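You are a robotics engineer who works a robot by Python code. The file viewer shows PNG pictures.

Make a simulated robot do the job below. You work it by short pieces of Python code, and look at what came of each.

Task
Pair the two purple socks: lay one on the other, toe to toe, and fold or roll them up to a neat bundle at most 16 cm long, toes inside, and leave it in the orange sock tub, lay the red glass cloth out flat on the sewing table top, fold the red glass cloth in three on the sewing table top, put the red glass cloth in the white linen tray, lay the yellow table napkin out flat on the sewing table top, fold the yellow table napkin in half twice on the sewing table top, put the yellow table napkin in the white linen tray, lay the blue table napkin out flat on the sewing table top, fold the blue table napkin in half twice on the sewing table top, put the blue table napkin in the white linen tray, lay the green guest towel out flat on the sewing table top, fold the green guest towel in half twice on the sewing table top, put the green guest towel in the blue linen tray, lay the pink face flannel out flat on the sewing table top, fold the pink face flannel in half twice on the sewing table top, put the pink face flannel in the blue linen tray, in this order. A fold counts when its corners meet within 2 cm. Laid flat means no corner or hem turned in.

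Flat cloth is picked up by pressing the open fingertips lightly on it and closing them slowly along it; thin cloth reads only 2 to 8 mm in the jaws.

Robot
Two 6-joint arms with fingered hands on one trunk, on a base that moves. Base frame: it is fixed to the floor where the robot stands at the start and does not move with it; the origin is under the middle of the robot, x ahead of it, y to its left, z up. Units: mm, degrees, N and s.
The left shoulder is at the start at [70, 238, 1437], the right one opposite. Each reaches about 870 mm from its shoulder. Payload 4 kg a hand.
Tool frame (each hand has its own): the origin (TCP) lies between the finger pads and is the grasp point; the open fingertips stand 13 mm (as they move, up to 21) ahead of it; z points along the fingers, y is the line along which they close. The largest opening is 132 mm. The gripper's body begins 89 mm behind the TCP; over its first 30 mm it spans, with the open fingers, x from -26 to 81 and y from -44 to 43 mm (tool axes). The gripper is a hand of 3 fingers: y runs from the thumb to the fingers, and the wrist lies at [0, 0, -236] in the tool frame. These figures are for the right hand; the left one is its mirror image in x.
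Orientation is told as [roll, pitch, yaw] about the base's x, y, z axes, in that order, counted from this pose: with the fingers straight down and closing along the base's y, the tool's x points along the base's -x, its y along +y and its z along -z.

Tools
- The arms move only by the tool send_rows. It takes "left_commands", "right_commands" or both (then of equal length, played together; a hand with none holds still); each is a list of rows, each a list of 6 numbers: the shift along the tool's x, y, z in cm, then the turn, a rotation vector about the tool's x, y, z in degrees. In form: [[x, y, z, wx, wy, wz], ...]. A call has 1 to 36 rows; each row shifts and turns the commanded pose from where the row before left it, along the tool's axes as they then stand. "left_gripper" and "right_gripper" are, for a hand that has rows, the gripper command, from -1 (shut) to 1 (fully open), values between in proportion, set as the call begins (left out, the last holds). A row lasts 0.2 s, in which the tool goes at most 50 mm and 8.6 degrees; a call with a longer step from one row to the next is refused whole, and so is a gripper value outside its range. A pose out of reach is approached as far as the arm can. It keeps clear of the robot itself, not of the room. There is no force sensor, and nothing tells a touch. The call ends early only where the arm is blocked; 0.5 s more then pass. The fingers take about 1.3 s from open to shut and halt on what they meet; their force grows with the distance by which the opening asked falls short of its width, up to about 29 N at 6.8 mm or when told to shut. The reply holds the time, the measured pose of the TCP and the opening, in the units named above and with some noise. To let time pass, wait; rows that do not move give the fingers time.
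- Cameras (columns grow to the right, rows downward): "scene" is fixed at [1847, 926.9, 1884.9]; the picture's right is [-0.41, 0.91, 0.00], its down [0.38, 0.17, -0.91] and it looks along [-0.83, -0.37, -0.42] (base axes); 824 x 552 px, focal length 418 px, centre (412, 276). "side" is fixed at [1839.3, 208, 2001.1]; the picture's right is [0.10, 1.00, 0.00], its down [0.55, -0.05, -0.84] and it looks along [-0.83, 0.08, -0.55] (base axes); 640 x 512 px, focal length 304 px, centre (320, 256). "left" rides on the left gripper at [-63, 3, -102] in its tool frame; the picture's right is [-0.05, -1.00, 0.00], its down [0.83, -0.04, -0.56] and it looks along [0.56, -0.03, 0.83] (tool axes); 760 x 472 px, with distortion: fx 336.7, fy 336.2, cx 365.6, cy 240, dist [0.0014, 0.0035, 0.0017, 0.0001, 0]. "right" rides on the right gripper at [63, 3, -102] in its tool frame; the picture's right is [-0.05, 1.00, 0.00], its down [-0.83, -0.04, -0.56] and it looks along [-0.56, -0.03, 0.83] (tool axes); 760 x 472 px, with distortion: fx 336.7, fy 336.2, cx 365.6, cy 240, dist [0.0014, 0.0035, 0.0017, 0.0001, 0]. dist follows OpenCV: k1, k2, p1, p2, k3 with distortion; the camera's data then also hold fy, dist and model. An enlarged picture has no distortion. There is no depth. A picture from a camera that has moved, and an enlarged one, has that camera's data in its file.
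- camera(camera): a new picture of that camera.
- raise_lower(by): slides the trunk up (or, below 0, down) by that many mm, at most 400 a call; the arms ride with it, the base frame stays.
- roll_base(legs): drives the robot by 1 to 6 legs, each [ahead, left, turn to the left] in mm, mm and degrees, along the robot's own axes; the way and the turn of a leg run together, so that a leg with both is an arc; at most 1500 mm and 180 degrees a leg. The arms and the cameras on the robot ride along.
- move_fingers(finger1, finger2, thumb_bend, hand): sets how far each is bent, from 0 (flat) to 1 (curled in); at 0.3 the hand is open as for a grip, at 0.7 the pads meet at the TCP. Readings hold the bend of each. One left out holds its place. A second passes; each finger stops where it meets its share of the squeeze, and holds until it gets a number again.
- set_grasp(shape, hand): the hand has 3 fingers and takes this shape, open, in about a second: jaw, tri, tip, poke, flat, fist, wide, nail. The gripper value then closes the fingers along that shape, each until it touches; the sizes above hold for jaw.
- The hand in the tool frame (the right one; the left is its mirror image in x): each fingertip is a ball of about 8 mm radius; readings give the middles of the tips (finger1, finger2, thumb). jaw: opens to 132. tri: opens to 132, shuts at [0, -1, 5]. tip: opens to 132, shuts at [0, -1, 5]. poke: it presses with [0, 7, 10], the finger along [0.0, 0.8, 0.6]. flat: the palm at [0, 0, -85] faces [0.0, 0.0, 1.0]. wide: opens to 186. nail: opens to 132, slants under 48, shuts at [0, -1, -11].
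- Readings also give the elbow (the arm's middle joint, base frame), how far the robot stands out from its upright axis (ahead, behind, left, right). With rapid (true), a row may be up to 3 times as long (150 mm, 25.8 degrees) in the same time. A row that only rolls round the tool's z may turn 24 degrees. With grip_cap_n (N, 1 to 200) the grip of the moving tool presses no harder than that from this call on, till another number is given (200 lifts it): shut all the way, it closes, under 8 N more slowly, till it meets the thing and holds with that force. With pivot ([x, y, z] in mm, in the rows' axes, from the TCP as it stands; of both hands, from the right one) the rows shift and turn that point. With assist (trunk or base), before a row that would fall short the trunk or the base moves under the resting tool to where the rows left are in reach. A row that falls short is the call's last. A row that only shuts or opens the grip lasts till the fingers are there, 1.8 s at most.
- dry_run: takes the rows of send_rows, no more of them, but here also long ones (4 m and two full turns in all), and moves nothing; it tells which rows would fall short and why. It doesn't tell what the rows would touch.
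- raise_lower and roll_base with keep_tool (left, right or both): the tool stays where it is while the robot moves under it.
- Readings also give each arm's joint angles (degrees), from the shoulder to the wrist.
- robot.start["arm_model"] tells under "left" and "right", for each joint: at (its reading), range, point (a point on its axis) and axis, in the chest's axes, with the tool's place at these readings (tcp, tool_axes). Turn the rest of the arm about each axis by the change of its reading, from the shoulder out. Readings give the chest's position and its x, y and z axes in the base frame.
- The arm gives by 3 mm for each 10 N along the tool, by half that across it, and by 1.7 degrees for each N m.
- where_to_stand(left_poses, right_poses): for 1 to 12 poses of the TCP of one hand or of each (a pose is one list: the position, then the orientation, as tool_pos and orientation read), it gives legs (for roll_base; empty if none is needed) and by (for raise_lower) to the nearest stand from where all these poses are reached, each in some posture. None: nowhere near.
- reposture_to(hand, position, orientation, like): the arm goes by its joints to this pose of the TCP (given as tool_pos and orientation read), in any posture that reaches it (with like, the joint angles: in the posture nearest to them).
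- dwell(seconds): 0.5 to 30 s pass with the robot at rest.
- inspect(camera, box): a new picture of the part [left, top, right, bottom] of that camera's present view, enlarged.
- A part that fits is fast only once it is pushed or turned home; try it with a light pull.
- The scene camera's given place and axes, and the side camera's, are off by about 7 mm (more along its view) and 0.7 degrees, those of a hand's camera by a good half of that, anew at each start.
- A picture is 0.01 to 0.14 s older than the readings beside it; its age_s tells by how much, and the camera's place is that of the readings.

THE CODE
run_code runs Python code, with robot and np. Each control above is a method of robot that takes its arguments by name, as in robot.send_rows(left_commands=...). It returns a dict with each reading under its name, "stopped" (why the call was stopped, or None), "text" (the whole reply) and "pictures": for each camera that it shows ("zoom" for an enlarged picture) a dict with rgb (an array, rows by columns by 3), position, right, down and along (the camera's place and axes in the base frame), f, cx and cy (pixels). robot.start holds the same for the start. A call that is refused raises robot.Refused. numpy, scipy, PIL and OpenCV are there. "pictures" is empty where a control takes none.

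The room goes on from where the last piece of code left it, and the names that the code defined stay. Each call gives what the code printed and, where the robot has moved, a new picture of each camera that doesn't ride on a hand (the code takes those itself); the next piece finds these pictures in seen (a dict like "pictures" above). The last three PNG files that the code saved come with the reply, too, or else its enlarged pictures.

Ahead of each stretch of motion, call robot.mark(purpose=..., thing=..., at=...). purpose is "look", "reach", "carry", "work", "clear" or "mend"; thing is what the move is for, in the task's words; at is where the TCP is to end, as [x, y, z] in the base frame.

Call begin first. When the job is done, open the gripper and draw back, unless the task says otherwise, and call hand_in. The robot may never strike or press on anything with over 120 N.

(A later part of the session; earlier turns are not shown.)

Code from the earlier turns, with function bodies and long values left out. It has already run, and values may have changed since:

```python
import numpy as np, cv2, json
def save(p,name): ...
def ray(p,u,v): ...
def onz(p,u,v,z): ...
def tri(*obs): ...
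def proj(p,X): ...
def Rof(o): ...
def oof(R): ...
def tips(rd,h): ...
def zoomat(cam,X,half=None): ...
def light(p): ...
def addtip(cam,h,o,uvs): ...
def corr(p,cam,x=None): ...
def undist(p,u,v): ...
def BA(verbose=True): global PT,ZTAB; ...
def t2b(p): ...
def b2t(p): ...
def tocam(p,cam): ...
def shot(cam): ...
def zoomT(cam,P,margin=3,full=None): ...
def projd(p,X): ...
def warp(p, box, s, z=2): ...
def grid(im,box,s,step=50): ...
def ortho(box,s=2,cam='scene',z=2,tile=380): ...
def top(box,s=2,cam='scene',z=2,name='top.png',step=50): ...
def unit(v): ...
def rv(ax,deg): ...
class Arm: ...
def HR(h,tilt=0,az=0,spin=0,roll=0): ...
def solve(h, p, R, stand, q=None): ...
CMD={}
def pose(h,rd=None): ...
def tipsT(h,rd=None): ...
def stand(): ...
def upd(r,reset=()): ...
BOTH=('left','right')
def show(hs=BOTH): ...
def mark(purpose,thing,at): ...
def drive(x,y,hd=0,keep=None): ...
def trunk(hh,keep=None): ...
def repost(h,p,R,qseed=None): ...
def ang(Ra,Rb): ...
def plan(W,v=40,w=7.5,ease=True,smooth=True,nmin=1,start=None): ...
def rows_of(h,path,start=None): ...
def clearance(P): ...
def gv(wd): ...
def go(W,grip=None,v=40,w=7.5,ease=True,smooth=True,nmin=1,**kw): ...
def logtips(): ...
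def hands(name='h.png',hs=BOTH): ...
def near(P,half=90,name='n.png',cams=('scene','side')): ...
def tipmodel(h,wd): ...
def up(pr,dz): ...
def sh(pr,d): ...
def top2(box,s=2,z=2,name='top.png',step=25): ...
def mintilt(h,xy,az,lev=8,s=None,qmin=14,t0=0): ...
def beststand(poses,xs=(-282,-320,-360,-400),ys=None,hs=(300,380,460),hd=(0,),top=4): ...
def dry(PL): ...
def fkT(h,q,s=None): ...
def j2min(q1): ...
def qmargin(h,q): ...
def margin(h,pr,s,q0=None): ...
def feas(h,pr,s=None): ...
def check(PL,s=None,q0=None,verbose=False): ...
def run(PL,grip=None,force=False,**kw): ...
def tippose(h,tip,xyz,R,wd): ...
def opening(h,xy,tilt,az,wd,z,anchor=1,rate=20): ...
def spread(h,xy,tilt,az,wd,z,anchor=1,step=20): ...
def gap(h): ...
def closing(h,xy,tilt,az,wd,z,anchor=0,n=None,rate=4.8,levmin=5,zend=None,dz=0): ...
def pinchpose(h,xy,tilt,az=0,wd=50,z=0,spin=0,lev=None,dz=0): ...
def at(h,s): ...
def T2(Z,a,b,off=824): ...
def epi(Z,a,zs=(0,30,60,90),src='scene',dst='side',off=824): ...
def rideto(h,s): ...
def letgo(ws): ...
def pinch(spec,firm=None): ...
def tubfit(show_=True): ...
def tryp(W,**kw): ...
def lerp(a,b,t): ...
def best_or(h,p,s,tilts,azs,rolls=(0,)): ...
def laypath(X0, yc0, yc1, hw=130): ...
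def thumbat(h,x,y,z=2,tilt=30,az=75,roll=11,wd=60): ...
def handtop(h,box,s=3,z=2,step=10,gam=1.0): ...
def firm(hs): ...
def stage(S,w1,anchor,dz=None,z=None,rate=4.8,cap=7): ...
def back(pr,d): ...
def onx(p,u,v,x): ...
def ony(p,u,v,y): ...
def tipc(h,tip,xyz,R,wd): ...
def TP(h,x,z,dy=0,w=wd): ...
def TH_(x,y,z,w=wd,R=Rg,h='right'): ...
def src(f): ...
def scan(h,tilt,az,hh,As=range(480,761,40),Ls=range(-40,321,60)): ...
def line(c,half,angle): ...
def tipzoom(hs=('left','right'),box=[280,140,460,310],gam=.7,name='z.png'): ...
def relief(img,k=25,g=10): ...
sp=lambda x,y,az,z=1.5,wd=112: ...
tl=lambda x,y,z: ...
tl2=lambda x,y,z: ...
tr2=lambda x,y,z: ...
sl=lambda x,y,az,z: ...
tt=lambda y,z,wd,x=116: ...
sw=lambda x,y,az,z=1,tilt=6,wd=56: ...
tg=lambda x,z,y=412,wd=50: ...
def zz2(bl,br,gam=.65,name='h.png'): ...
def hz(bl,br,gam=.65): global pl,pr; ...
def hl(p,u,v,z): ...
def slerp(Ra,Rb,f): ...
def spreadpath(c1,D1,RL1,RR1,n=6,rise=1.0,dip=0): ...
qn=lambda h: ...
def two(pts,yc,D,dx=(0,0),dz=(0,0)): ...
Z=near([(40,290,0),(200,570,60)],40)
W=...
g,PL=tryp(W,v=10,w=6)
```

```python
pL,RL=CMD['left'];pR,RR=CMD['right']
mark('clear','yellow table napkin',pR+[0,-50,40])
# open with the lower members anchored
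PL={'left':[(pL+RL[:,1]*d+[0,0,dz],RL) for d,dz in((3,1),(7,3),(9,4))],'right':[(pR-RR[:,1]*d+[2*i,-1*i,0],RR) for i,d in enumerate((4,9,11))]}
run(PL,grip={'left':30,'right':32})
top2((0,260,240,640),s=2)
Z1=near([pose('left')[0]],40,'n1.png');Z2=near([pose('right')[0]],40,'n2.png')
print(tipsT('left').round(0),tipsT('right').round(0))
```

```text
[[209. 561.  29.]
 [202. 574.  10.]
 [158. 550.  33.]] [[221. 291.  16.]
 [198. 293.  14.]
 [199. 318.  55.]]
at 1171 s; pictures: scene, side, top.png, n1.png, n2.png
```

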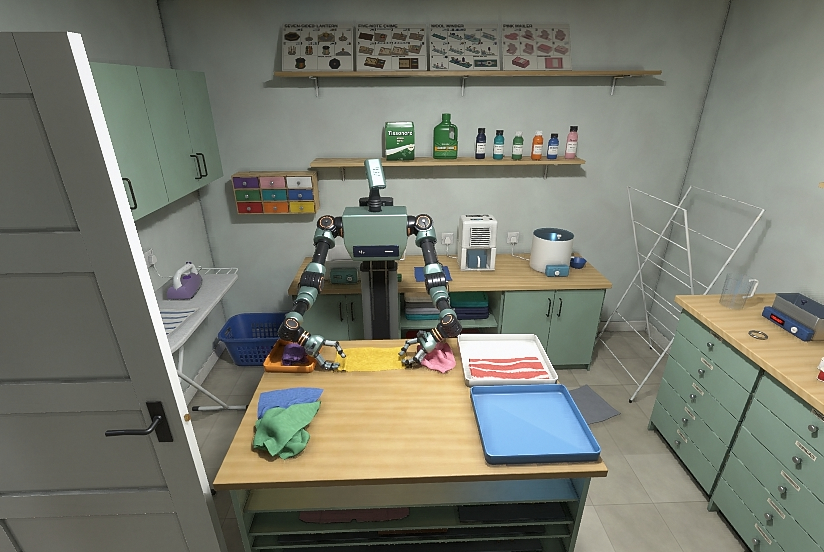

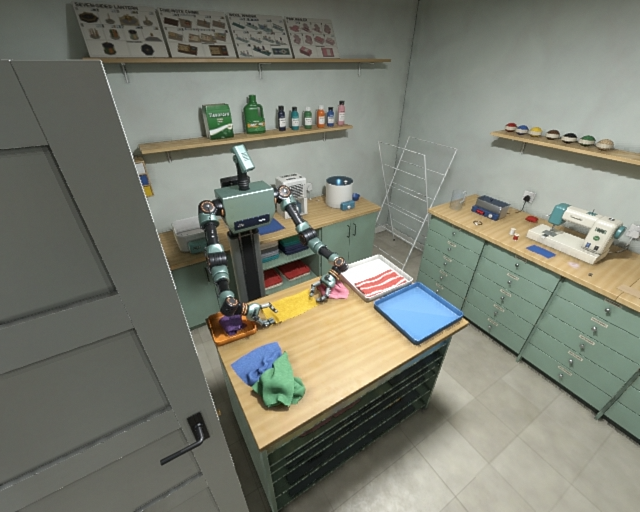

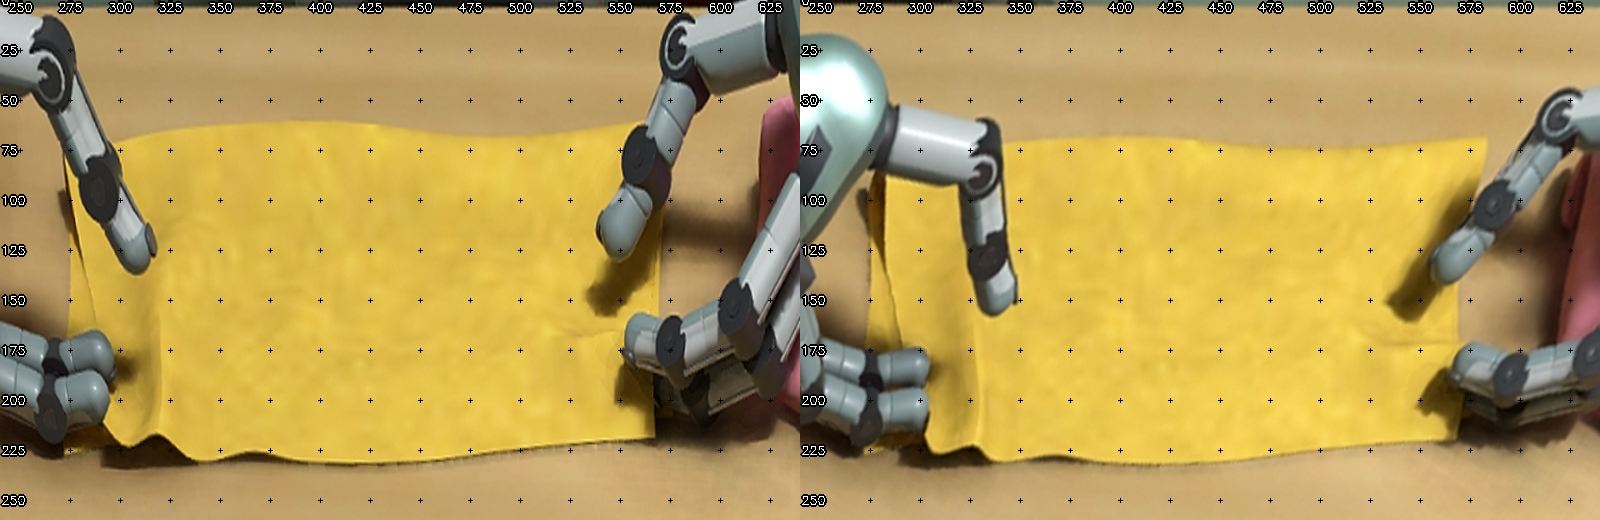

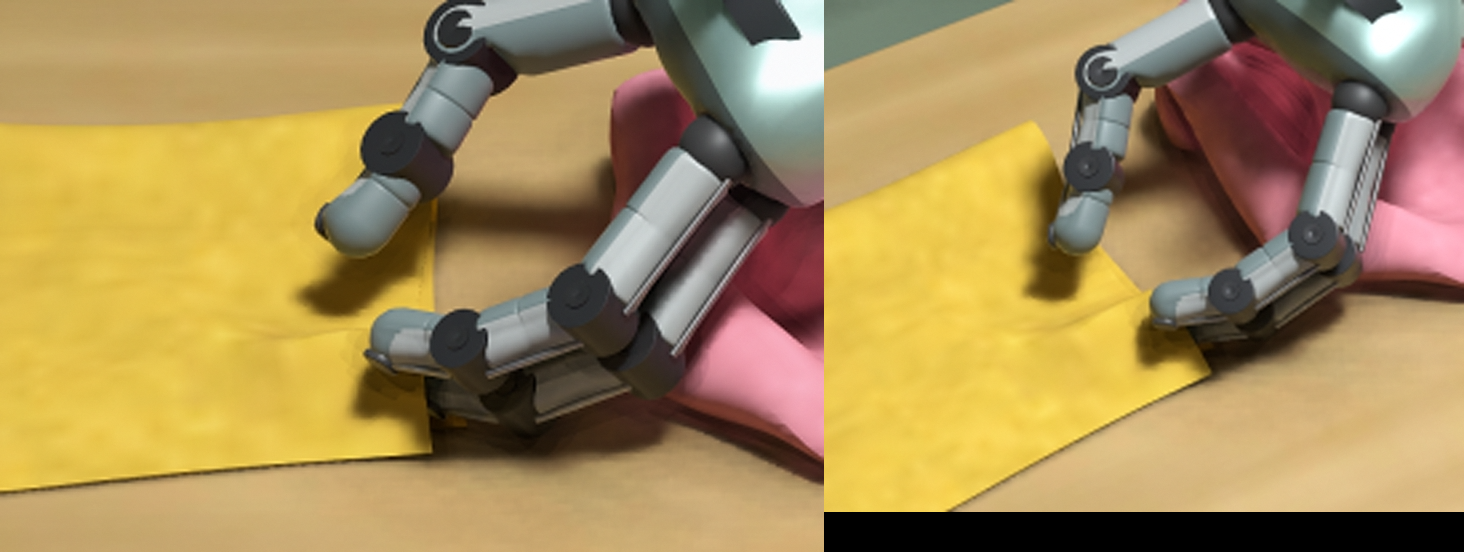

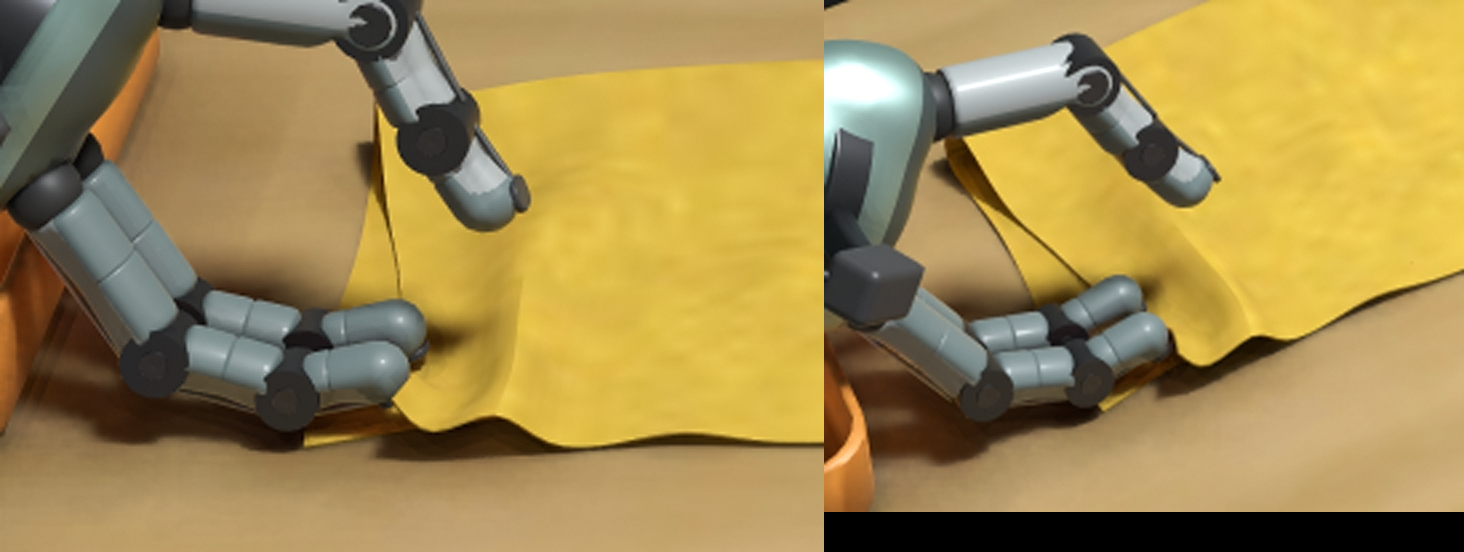

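```python
pL,RL=CMD['left'];pR,RR=CMD['right']
W={'left':[(pL+[0,10,6],RL),(pL+[0,26,22],RL),(pL+[-10,50,85],HR('left',54,78,-10,0))],
   'right':[(pR+[0,-14,3],RR),(pR+[0,-30,16],RR),(pR+[-10,-48,85],HR('right',52,70,-50,0))]}
mark('clear','yellow table napkin',W['right'][-1][0])
g,PL=tryp(W,v=[8,12,35])
if g: run(PL)
top2((20,280,240,640),s=2)
Z1=near([(215,570,0)],40,'n1.png');Z2=near([(225,285,0)],40,'n2.png')
```

```text
at 1173 s; pictures: scene, side, top.png, n1.png, n2.png
```

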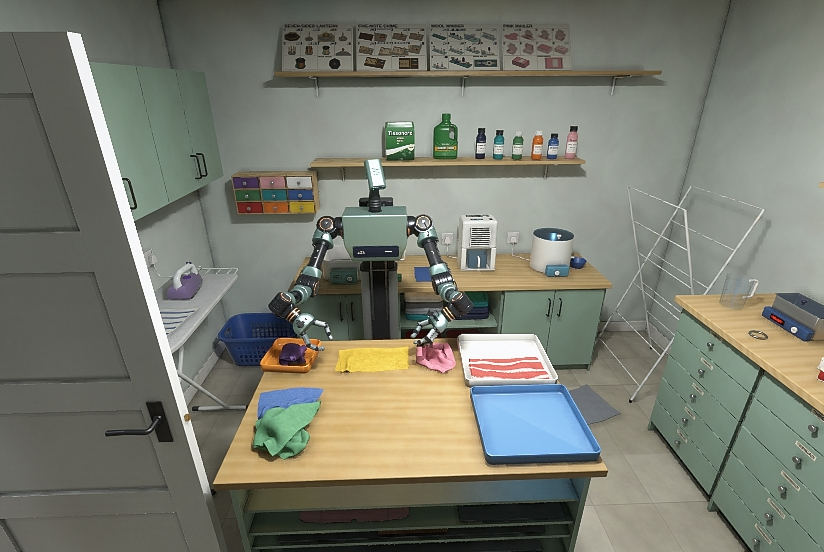

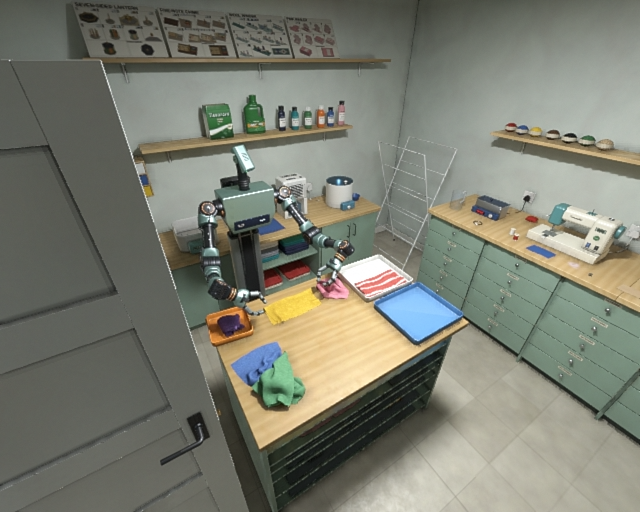

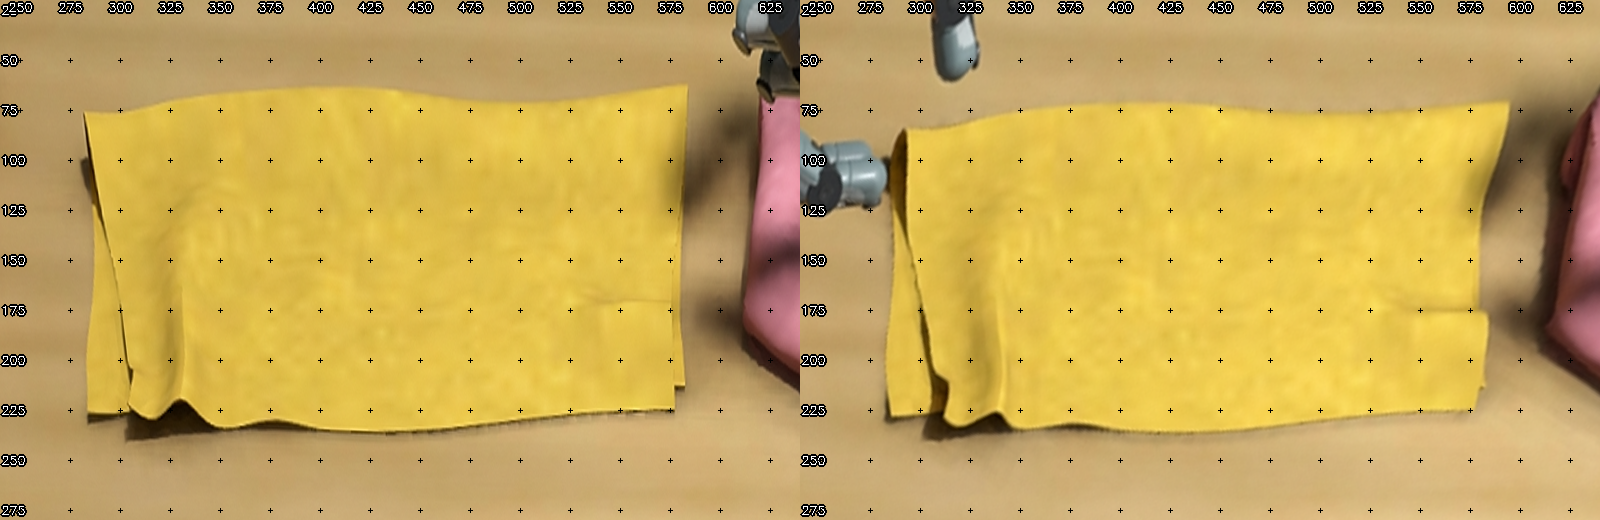

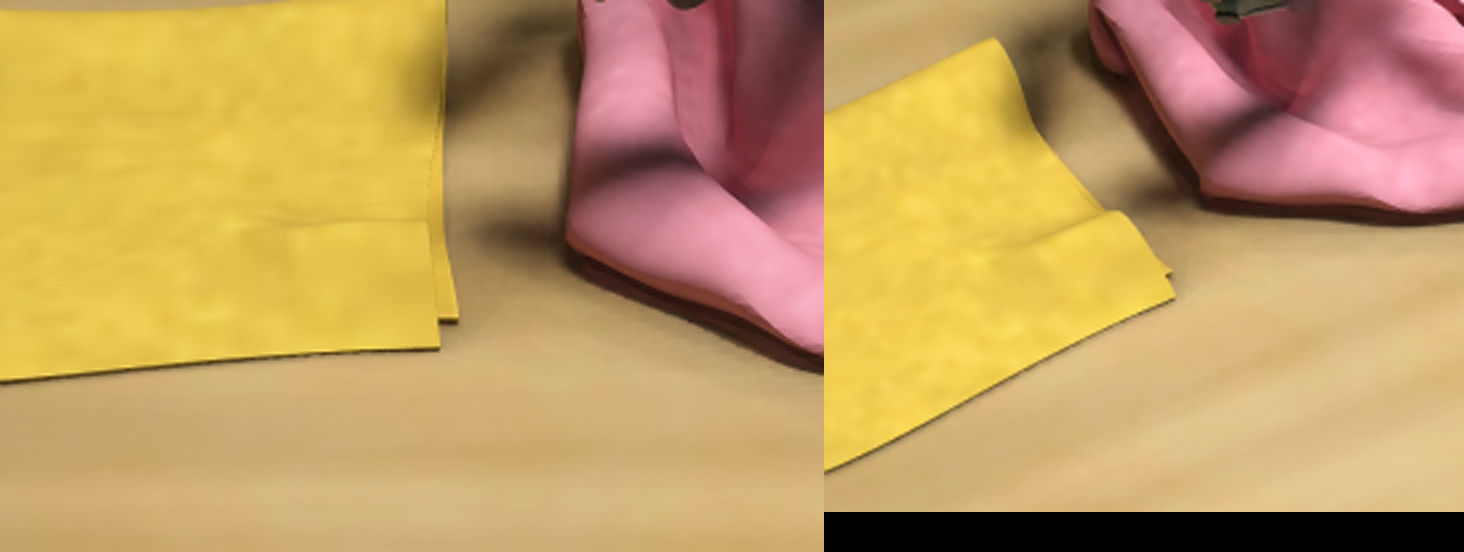

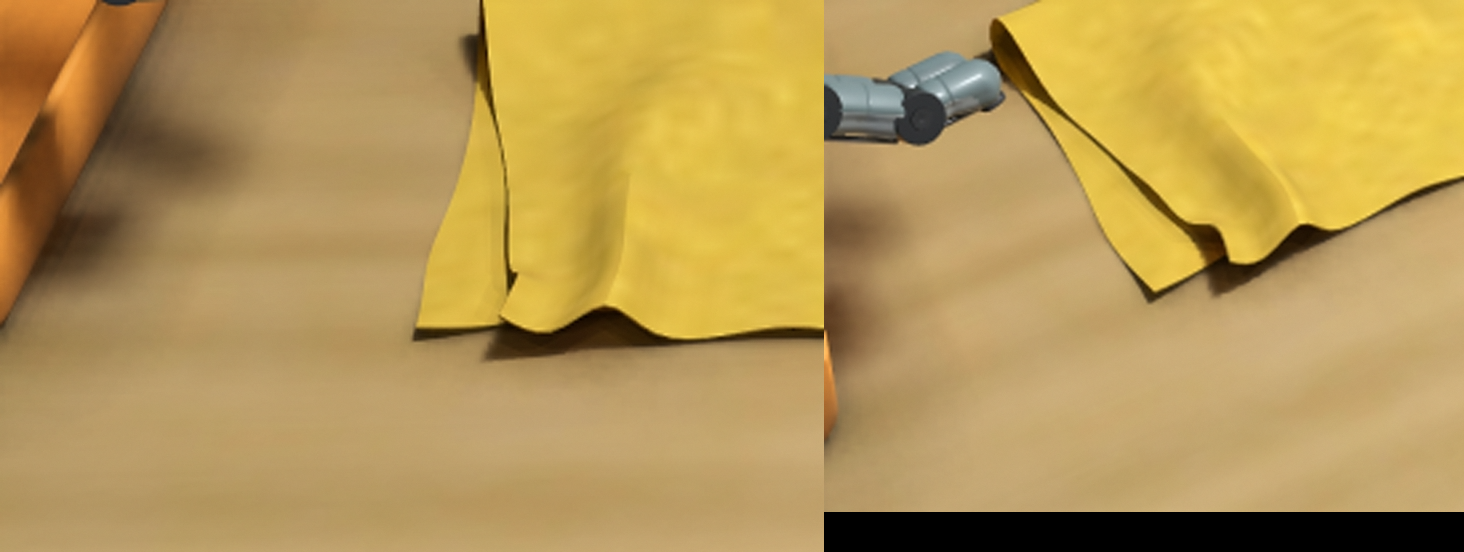

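```python
print(T2(Z2,(499,315),(1222,230)),T2(Z2,(607,306),(1306,223)),T2(Z2,(415,328),(1154,291)))
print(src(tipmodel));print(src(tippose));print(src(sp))
for t,a,s_,r in((20,10,0,-15),(30,20,0,-20),(40,30,-10,-10),(35,60,-50,0),(40,70,-60,0),(30,45,-35,0),(45,50,-35,0),(40,80,-75,0)):
    R=HR('right',t,a,s_,r);tp=(R@np.array(tipmodel('right',24)).T).T
    print((t,a,s_,r),[round(float(margin('right',(np.array([215,y,18.]),R),stand(),qn('right'))),0) for y in(370,330,295)],tp.round(0).tolist())
```

```text
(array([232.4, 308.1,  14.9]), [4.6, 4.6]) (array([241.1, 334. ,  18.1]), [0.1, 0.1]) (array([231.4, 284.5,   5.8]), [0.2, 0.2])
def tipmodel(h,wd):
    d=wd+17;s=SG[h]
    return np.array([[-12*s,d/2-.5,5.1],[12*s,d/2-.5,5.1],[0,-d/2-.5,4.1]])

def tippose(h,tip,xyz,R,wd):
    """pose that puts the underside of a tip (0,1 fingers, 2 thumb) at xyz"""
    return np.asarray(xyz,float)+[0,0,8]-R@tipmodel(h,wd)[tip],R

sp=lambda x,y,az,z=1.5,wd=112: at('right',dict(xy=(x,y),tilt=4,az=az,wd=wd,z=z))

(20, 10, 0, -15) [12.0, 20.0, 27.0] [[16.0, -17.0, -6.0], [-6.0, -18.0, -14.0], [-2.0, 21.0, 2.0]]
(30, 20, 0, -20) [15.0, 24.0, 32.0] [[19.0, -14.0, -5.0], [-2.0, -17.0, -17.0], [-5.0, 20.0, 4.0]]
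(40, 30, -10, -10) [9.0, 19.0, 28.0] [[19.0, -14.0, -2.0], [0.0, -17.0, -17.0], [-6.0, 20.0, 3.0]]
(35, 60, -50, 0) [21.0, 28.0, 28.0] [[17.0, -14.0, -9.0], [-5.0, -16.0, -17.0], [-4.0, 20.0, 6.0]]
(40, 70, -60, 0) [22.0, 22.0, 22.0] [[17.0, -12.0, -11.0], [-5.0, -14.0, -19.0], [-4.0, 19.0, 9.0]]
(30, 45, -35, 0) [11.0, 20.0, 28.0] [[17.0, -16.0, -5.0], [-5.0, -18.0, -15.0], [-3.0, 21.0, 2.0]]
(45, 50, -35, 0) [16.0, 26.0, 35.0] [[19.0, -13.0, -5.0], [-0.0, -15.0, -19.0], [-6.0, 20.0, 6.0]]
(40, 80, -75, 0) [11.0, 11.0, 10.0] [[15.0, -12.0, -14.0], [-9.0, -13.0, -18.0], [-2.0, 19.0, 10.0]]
at 1173 s; pictures: none, as the robot has not moved
```

```python
for c in((28,85,-85,0),(28,80,-82,0),(30,75,-78,0),(25,70,-72,0),(34,85,-86,0)):
    R=HR('right',*c);tp=(R@np.array(tipmodel('right',32)).T).T
    print(c,[round(float(margin('right',(np.array([212,y,22.]),R),stand(),qn('right'))),0) for y in(390,350,315)],tp.round(0).tolist())
```

```text
(28, 85, -85, 0) [-0.0, 7.0, 8.0] [[12.0, -19.0, -15.0], [-12.0, -19.0, -16.0], [-0.0, 24.0, 8.0]]
(28, 80, -82, 0) [11.0, 14.0, 15.0] [[12.0, -19.0, -15.0], [-12.0, -18.0, -16.0], [1.0, 24.0, 8.0]]
(30, 75, -78, 0) [17.0, 19.0, 19.0] [[12.0, -19.0, -15.0], [-12.0, -18.0, -17.0], [1.0, 24.0, 9.0]]
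(25, 70, -72, 0) [18.0, 20.0, 21.0] [[13.0, -21.0, -13.0], [-11.0, -19.0, -16.0], [1.0, 25.0, 6.0]]
(34, 85, -86, 0) [0.0, 6.0, 6.0] [[12.0, -17.0, -17.0], [-12.0, -17.0, -18.0], [0.0, 23.0, 11.0]]
at 1173 s; pictures: none, as the robot has not moved
```

```python
Rs=HR('right',30,75,-79,0)
def fpose(h,x,y,z,R,wd):
    tp=(R@tipmodel(h,wd).T).T;m=tp[:2].mean(0);m[2]=tp[:2,2].min()
    return np.array([x,y,z+8.])-m,R
W={'right':[fpose('right',214,345,55,slerp(CMD['right'][1],Rs,.75),32),fpose('right',215,372,26,Rs,32),fpose('right',216,370,8,Rs,32)]}
mark('work','yellow table napkin',W['right'][-1][0])
g,PL=tryp(W,v=[35,20,10])
if g: run(PL)
show(['right']);print(tipsT('right').round(1))
```

```text
right tcp [219.5 387.5  32.7] err [ 3.3 -1.  -0.6] ang 0.4 w 33.0 tipz [ 9.8  7.4 33.2] q [ 55.  -7.  39.  24. -83.  99.]
stand [-475.   438.2    0.   402.3] t 1176.2
[[230.4 367.1  17.8]
 [207.3 369.7  15.4]
 [220.4 410.9  41.2]]
at 1176 s; pictures: scene, side
```

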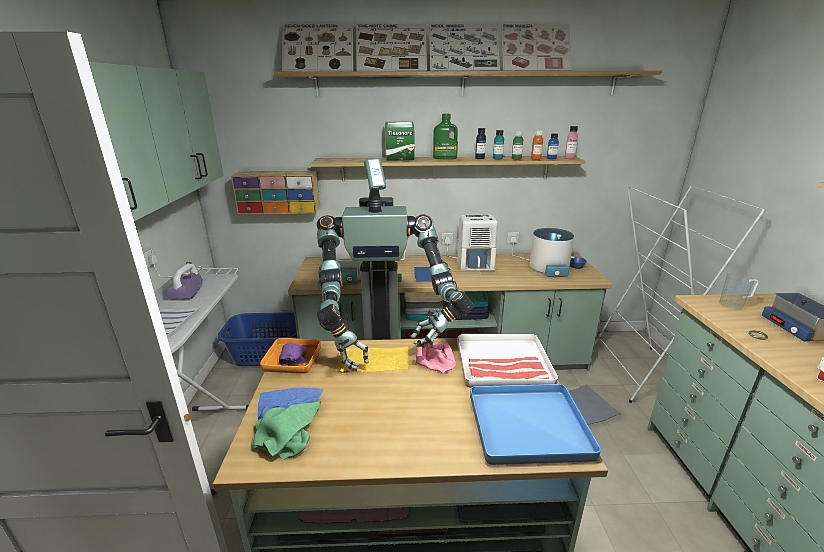

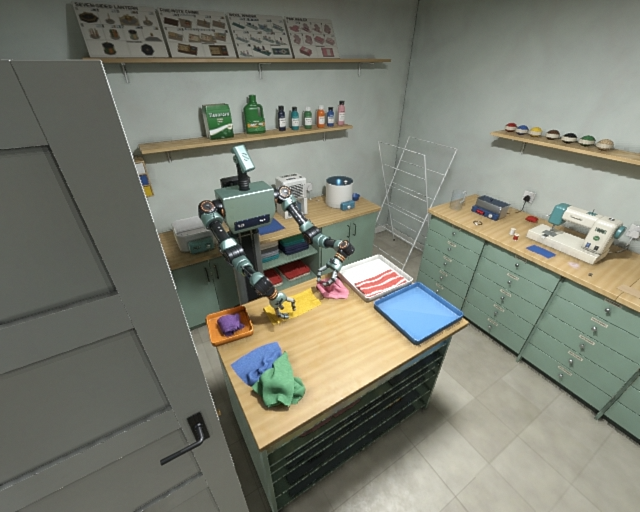

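```python
Rs=HR('right',30,75,-83,0)
W={'right':[fpose('right',214,360,7.0,Rs,32),fpose('right',214,316,7.0,Rs,32)]}
g,PL=tryp(W,v=9)
if g: run(PL)
show(['right']);print(tipsT('right').round(1))
Z2=near([(225,305,0)],40,'n2.png');top2((20,280,240,640),s=2)
```

```text
right tcp [216.5 332.9  32.1] err [ 0.6 -1.3  0. ] ang 0.2 w 33.0 tipz [ 8.6  7.2 32.8] q [ 53.  -2.  43.  27. -87. 100.]
stand [-475.1  438.1    0.   402.3] t 1178.2
[[225.5 312.1  16.6]
 [202.5 316.2  15.2]
 [219.3 356.1  40.8]]
at 1178 s; pictures: scene, side, n2.png, top.png
```

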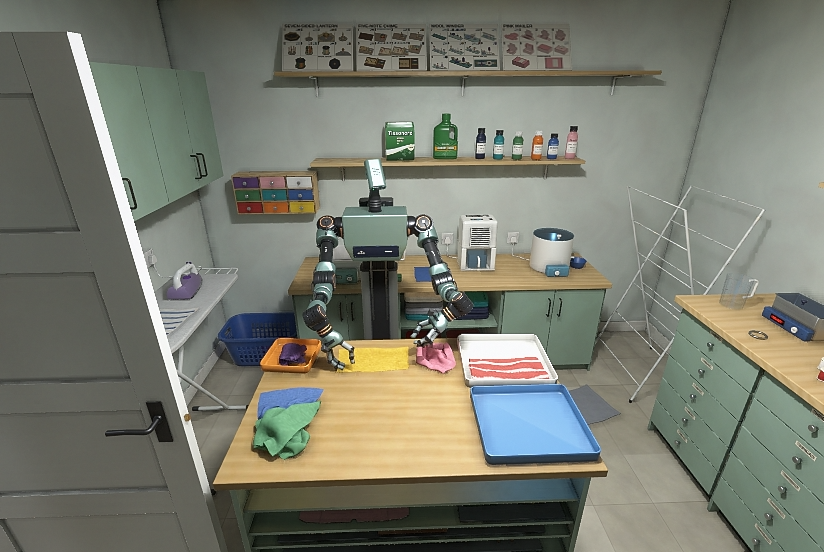

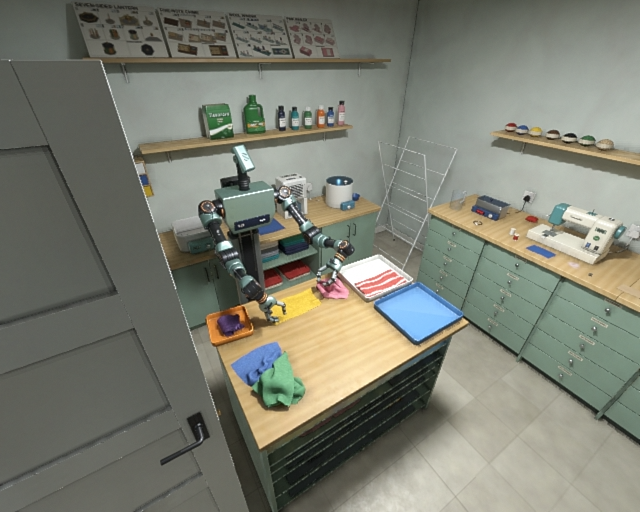

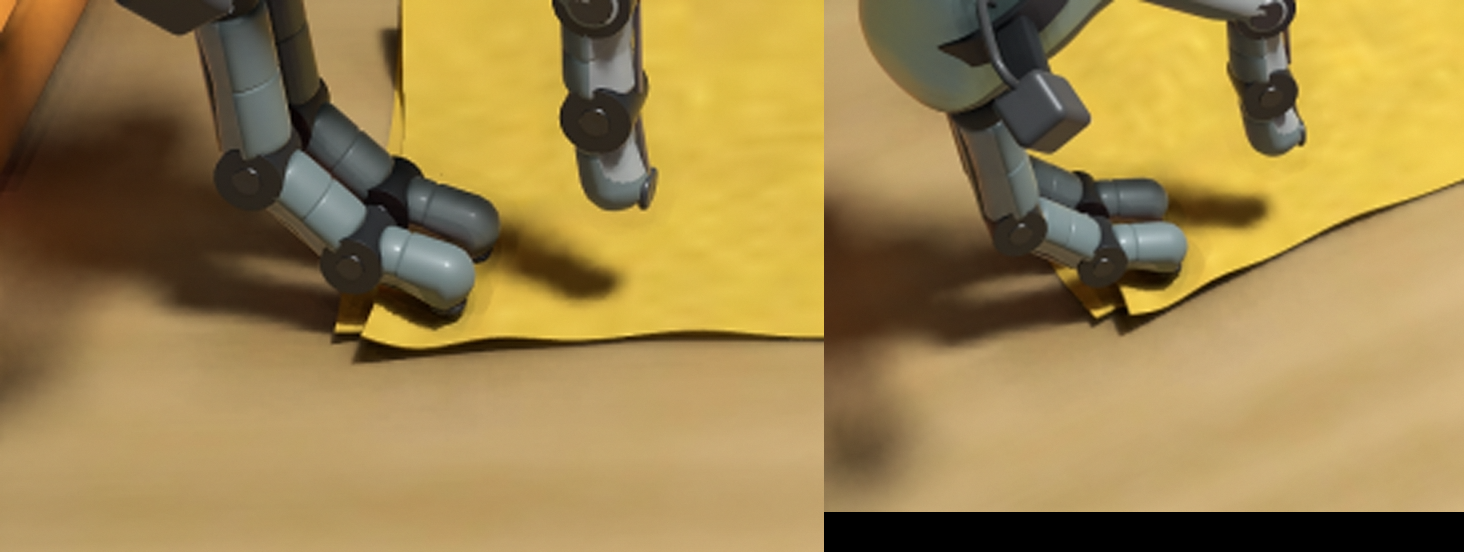

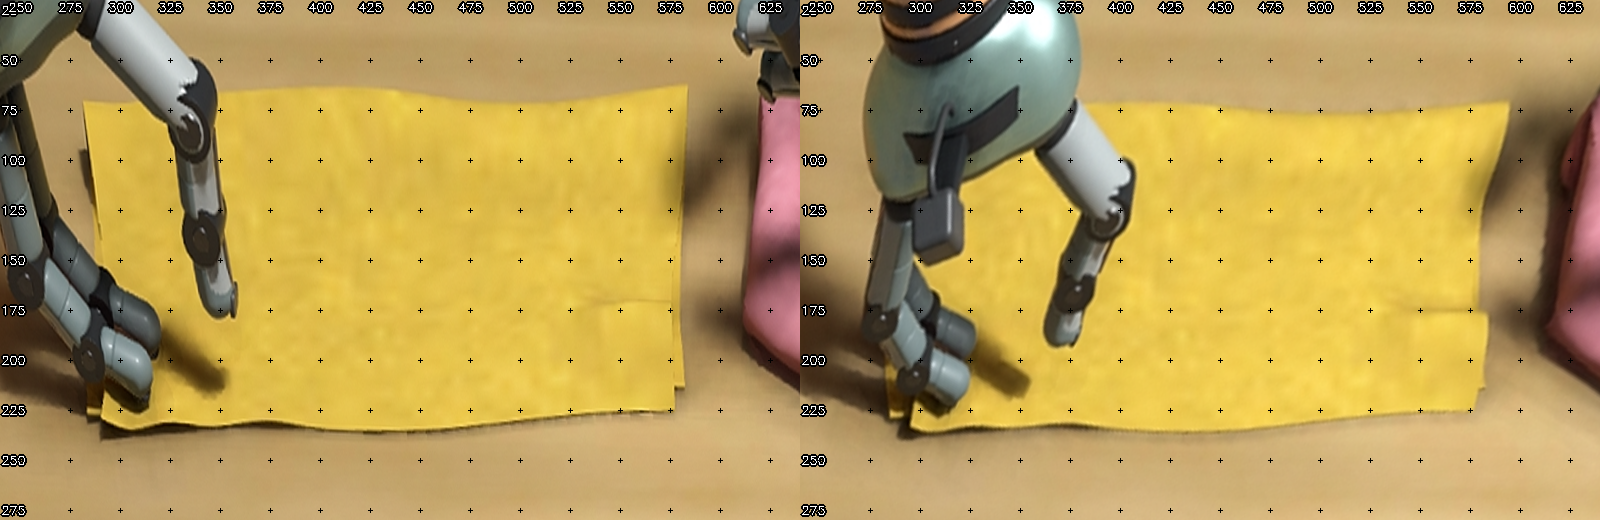

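```python
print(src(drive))
W={'right':[fpose('right',216,306,5.5,Rs,32),fpose('right',216,302,12,Rs,32),fpose('right',205,296,45,Rs,32)]}
g,PL=tryp(W,v=[7,10,25])
if g: run(PL)
top2((20,280,240,640),s=2)
s2=(-475,600,0,402.3)
for az,x in((-6,152),(20,140),(45,128),(70,116),(100,106)):
    print(az,round(float(margin('right',sp(x,433,az),s2,qn('right'))),0))
```

```text
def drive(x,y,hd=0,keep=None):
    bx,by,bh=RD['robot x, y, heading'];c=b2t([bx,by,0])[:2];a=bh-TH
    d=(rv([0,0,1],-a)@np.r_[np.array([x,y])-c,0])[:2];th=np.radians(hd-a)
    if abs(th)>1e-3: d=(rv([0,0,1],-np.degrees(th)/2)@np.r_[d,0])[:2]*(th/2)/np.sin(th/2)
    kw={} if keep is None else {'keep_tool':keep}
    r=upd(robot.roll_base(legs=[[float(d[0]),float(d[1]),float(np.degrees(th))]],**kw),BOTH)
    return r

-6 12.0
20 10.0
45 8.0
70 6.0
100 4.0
at 1180 s; pictures: scene, side, top.png
```

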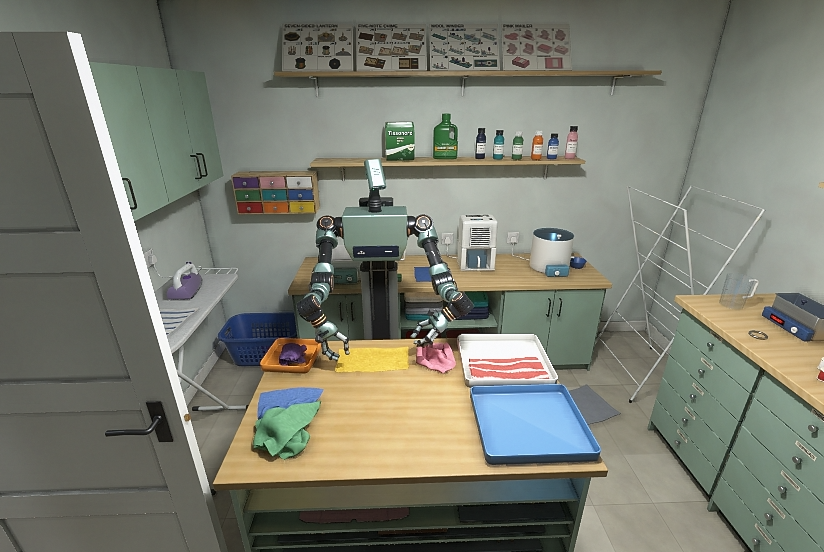

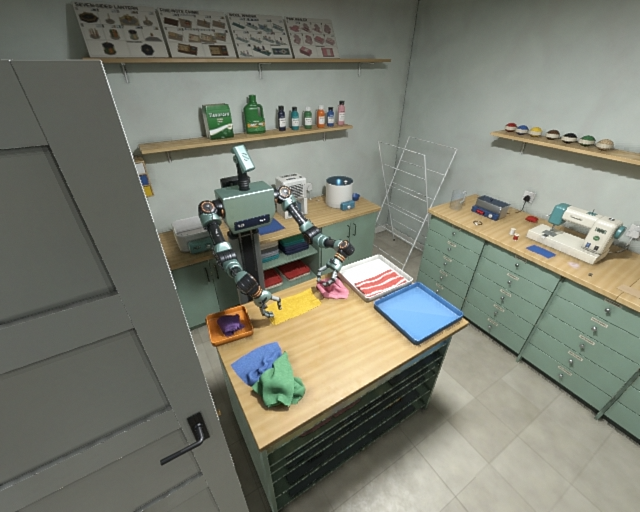

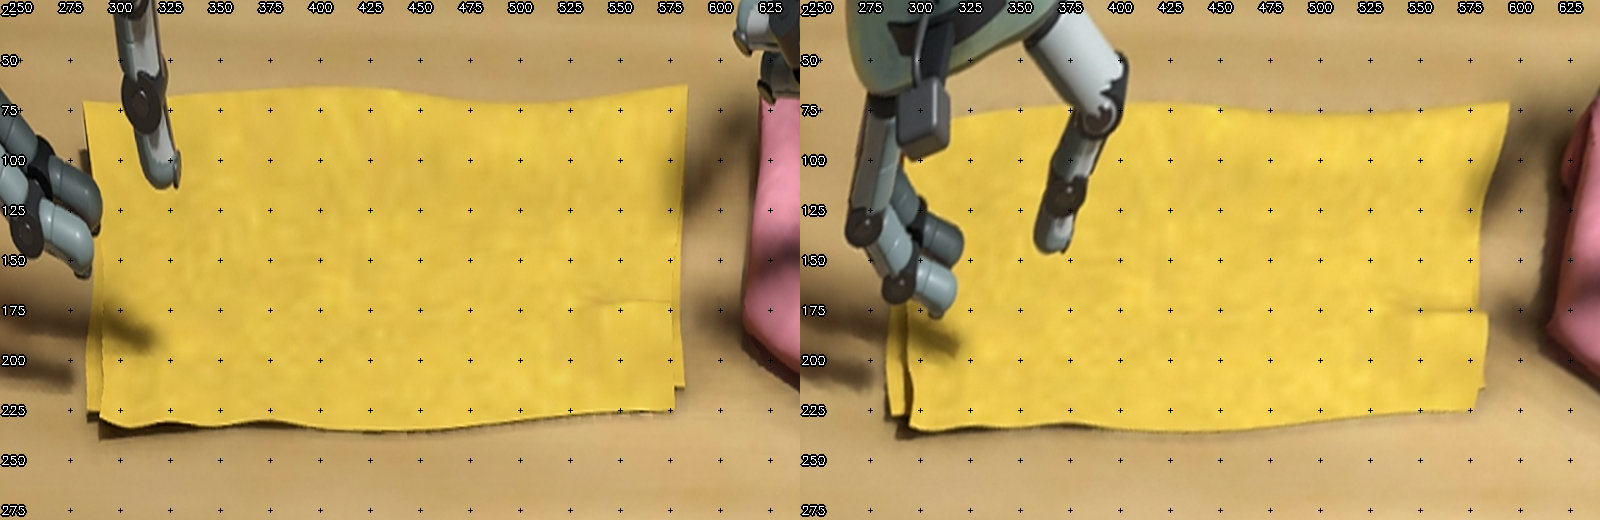

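```python
for s2 in((-475,620,0,402.3),(-495,610,0,402.3),(-495,630,0,402.3)):
    print(s2,[round(float(margin('right',sp(x,433,az),s2,qn('right'))),0) for az,x in((-6,152),(20,140),(45,128),(70,116),(100,106))])
mark('reach','yellow table napkin',[152,433,15])
drive(-490,620)
for h in BOTH: CMD[h]=pose(h)
print(stand())
W={'right':[sp(165,445,-6,z=45),sp(153,433,-6,z=20),sp(153,433,-6,z=1.5)]}
g,PL=tryp(W,v=[30,20,8])
if g: run(PL,grip={'right':112})
show(['right']);print(tipsT('right').round(1))
```

```text
(-475, 620, 0, 402.3) [12.0, 10.0, 8.0, 6.0, 3.0]
(-495, 610, 0, 402.3) [15.0, 13.0, 11.0, 9.0, 6.0]
(-495, 630, 0, 402.3) [15.0, 13.0, 11.0, 8.0, 6.0]
(np.float64(-485.1971703893588), np.float64(614.7183142270609), 0.3099999999999987, np.float64(403.0999999999999))
right tcp [151.1 433.2  15.4] err [-1.5  0.6  0.9] ang 0.2 w 112.2 tipz [3.4 3.  2.6] q [  44.   -7.   62.   -7. -102.   99.]
stand [-485.7  615.4    0.3  403.6] t 1184.7
[[157.  367.8  11.4]
 [132.4 370.9  11. ]
 [158.1 498.3  10.6]]
at 1185 s; pictures: scene, side
```

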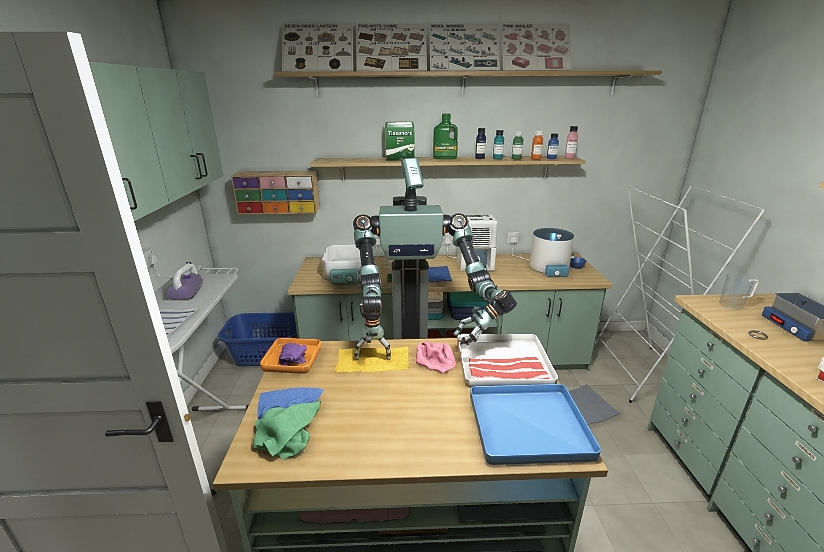

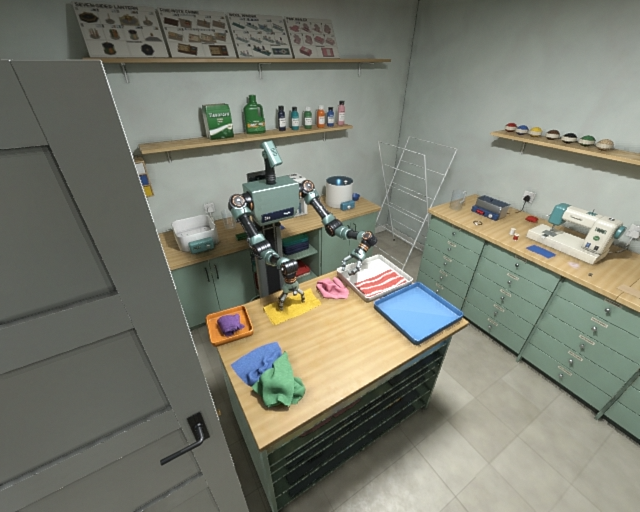

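```python
mark('work','yellow table napkin',[130,433,15])
W={'right':[sp(153-25*f,433,-6+80*f,z=1.2) for f in(.25,.5,.75,1)]}
g,PL=tryp(W,v=10,w=5)
if g: run(PL)
show(['right']);top2((-60,330,240,640),s=2)
```

```text
right tcp [127.  433.6  15.4] err [-1.3  1.   1.2] ang 0.5 w 112.1 tipz [3.3 2.7 2.8] q [  40.   -5.   69.   -0. -107.   20.]
stand [-485.9  615.6    0.3  403.6] t 1188.7
at 1189 s; pictures: scene, side, top.png
```

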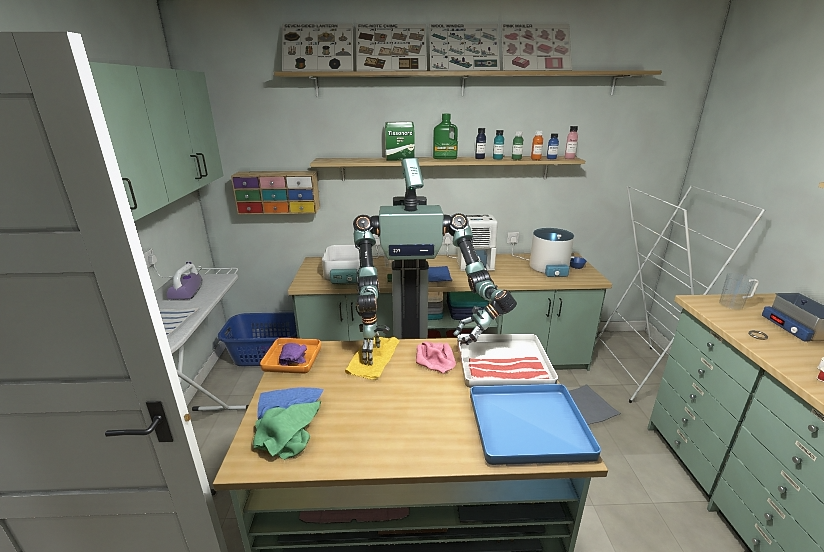

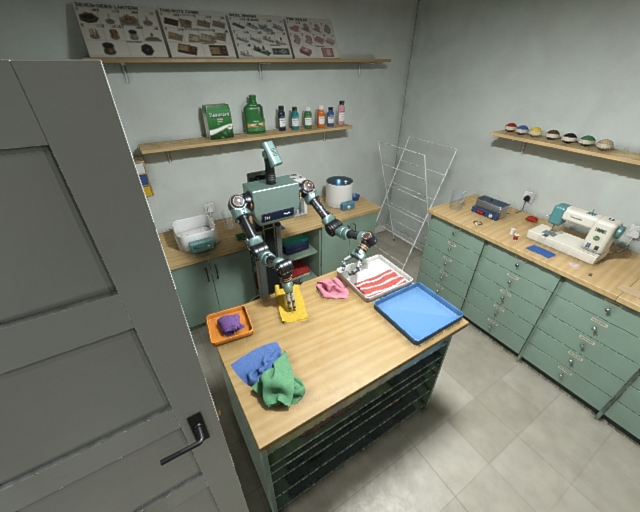

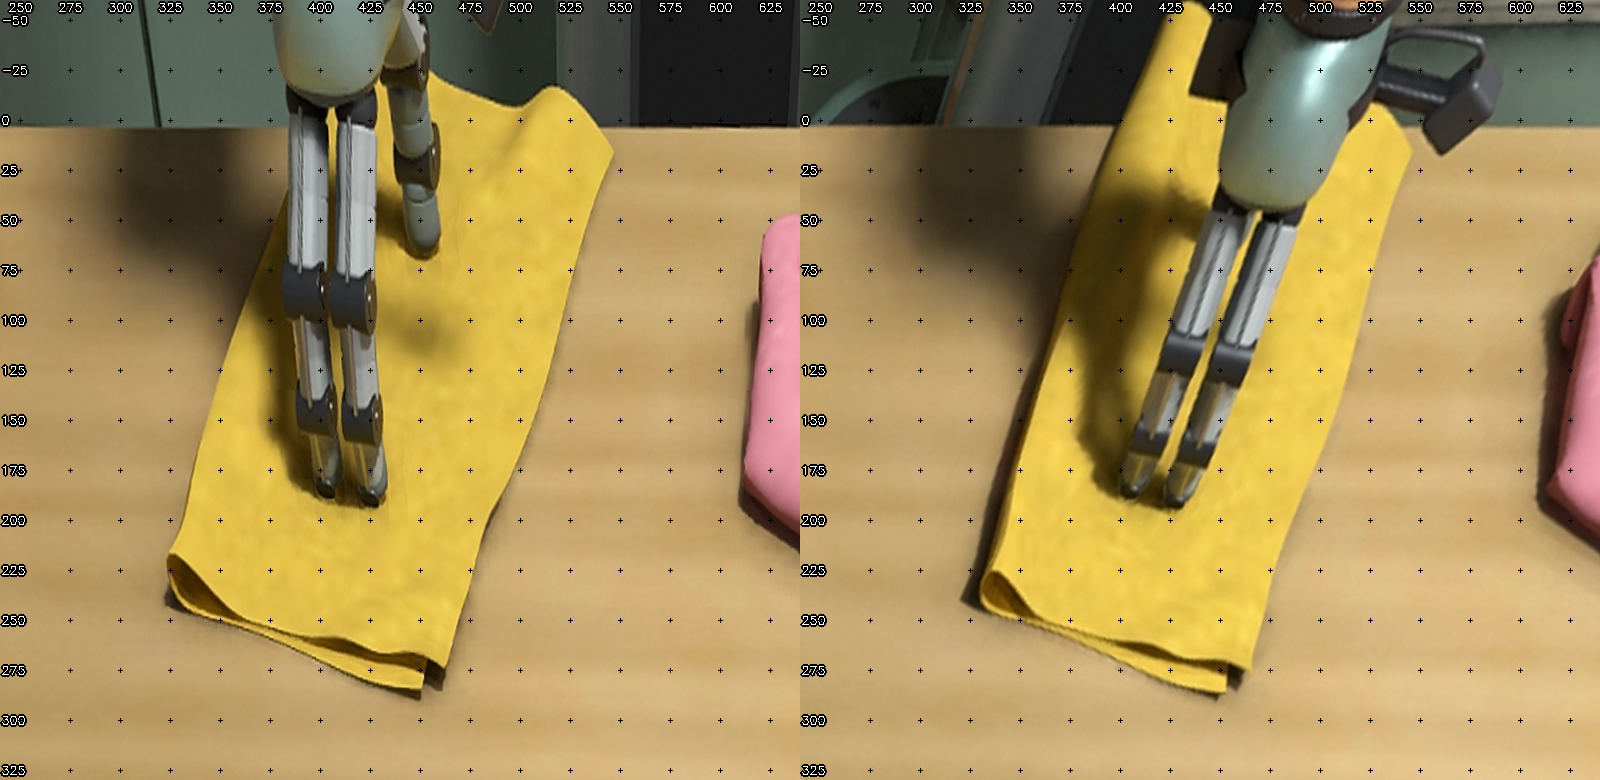

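```python
W={'right':[sp(126,433,84,z=1.2),sp(120,433,93,z=1.2),sp(104,433,94,z=1.2)]}
g,PL=tryp(W,v=8,w=5)
if g: run(PL)
show(['right']);top2((-70,300,280,600),s=2.4)
```

```text
right tcp [104.1 433.7  15.2] err [-0.4  1.   1. ] ang 0.4 w 113.1 tipz [3.  2.6 2.6] q [  37.   -5.   74.   -0. -111.   -1.]
stand [-485.8  615.5    0.3  403.6] t 1190.4
at 1191 s; pictures: scene, side, top.png
```

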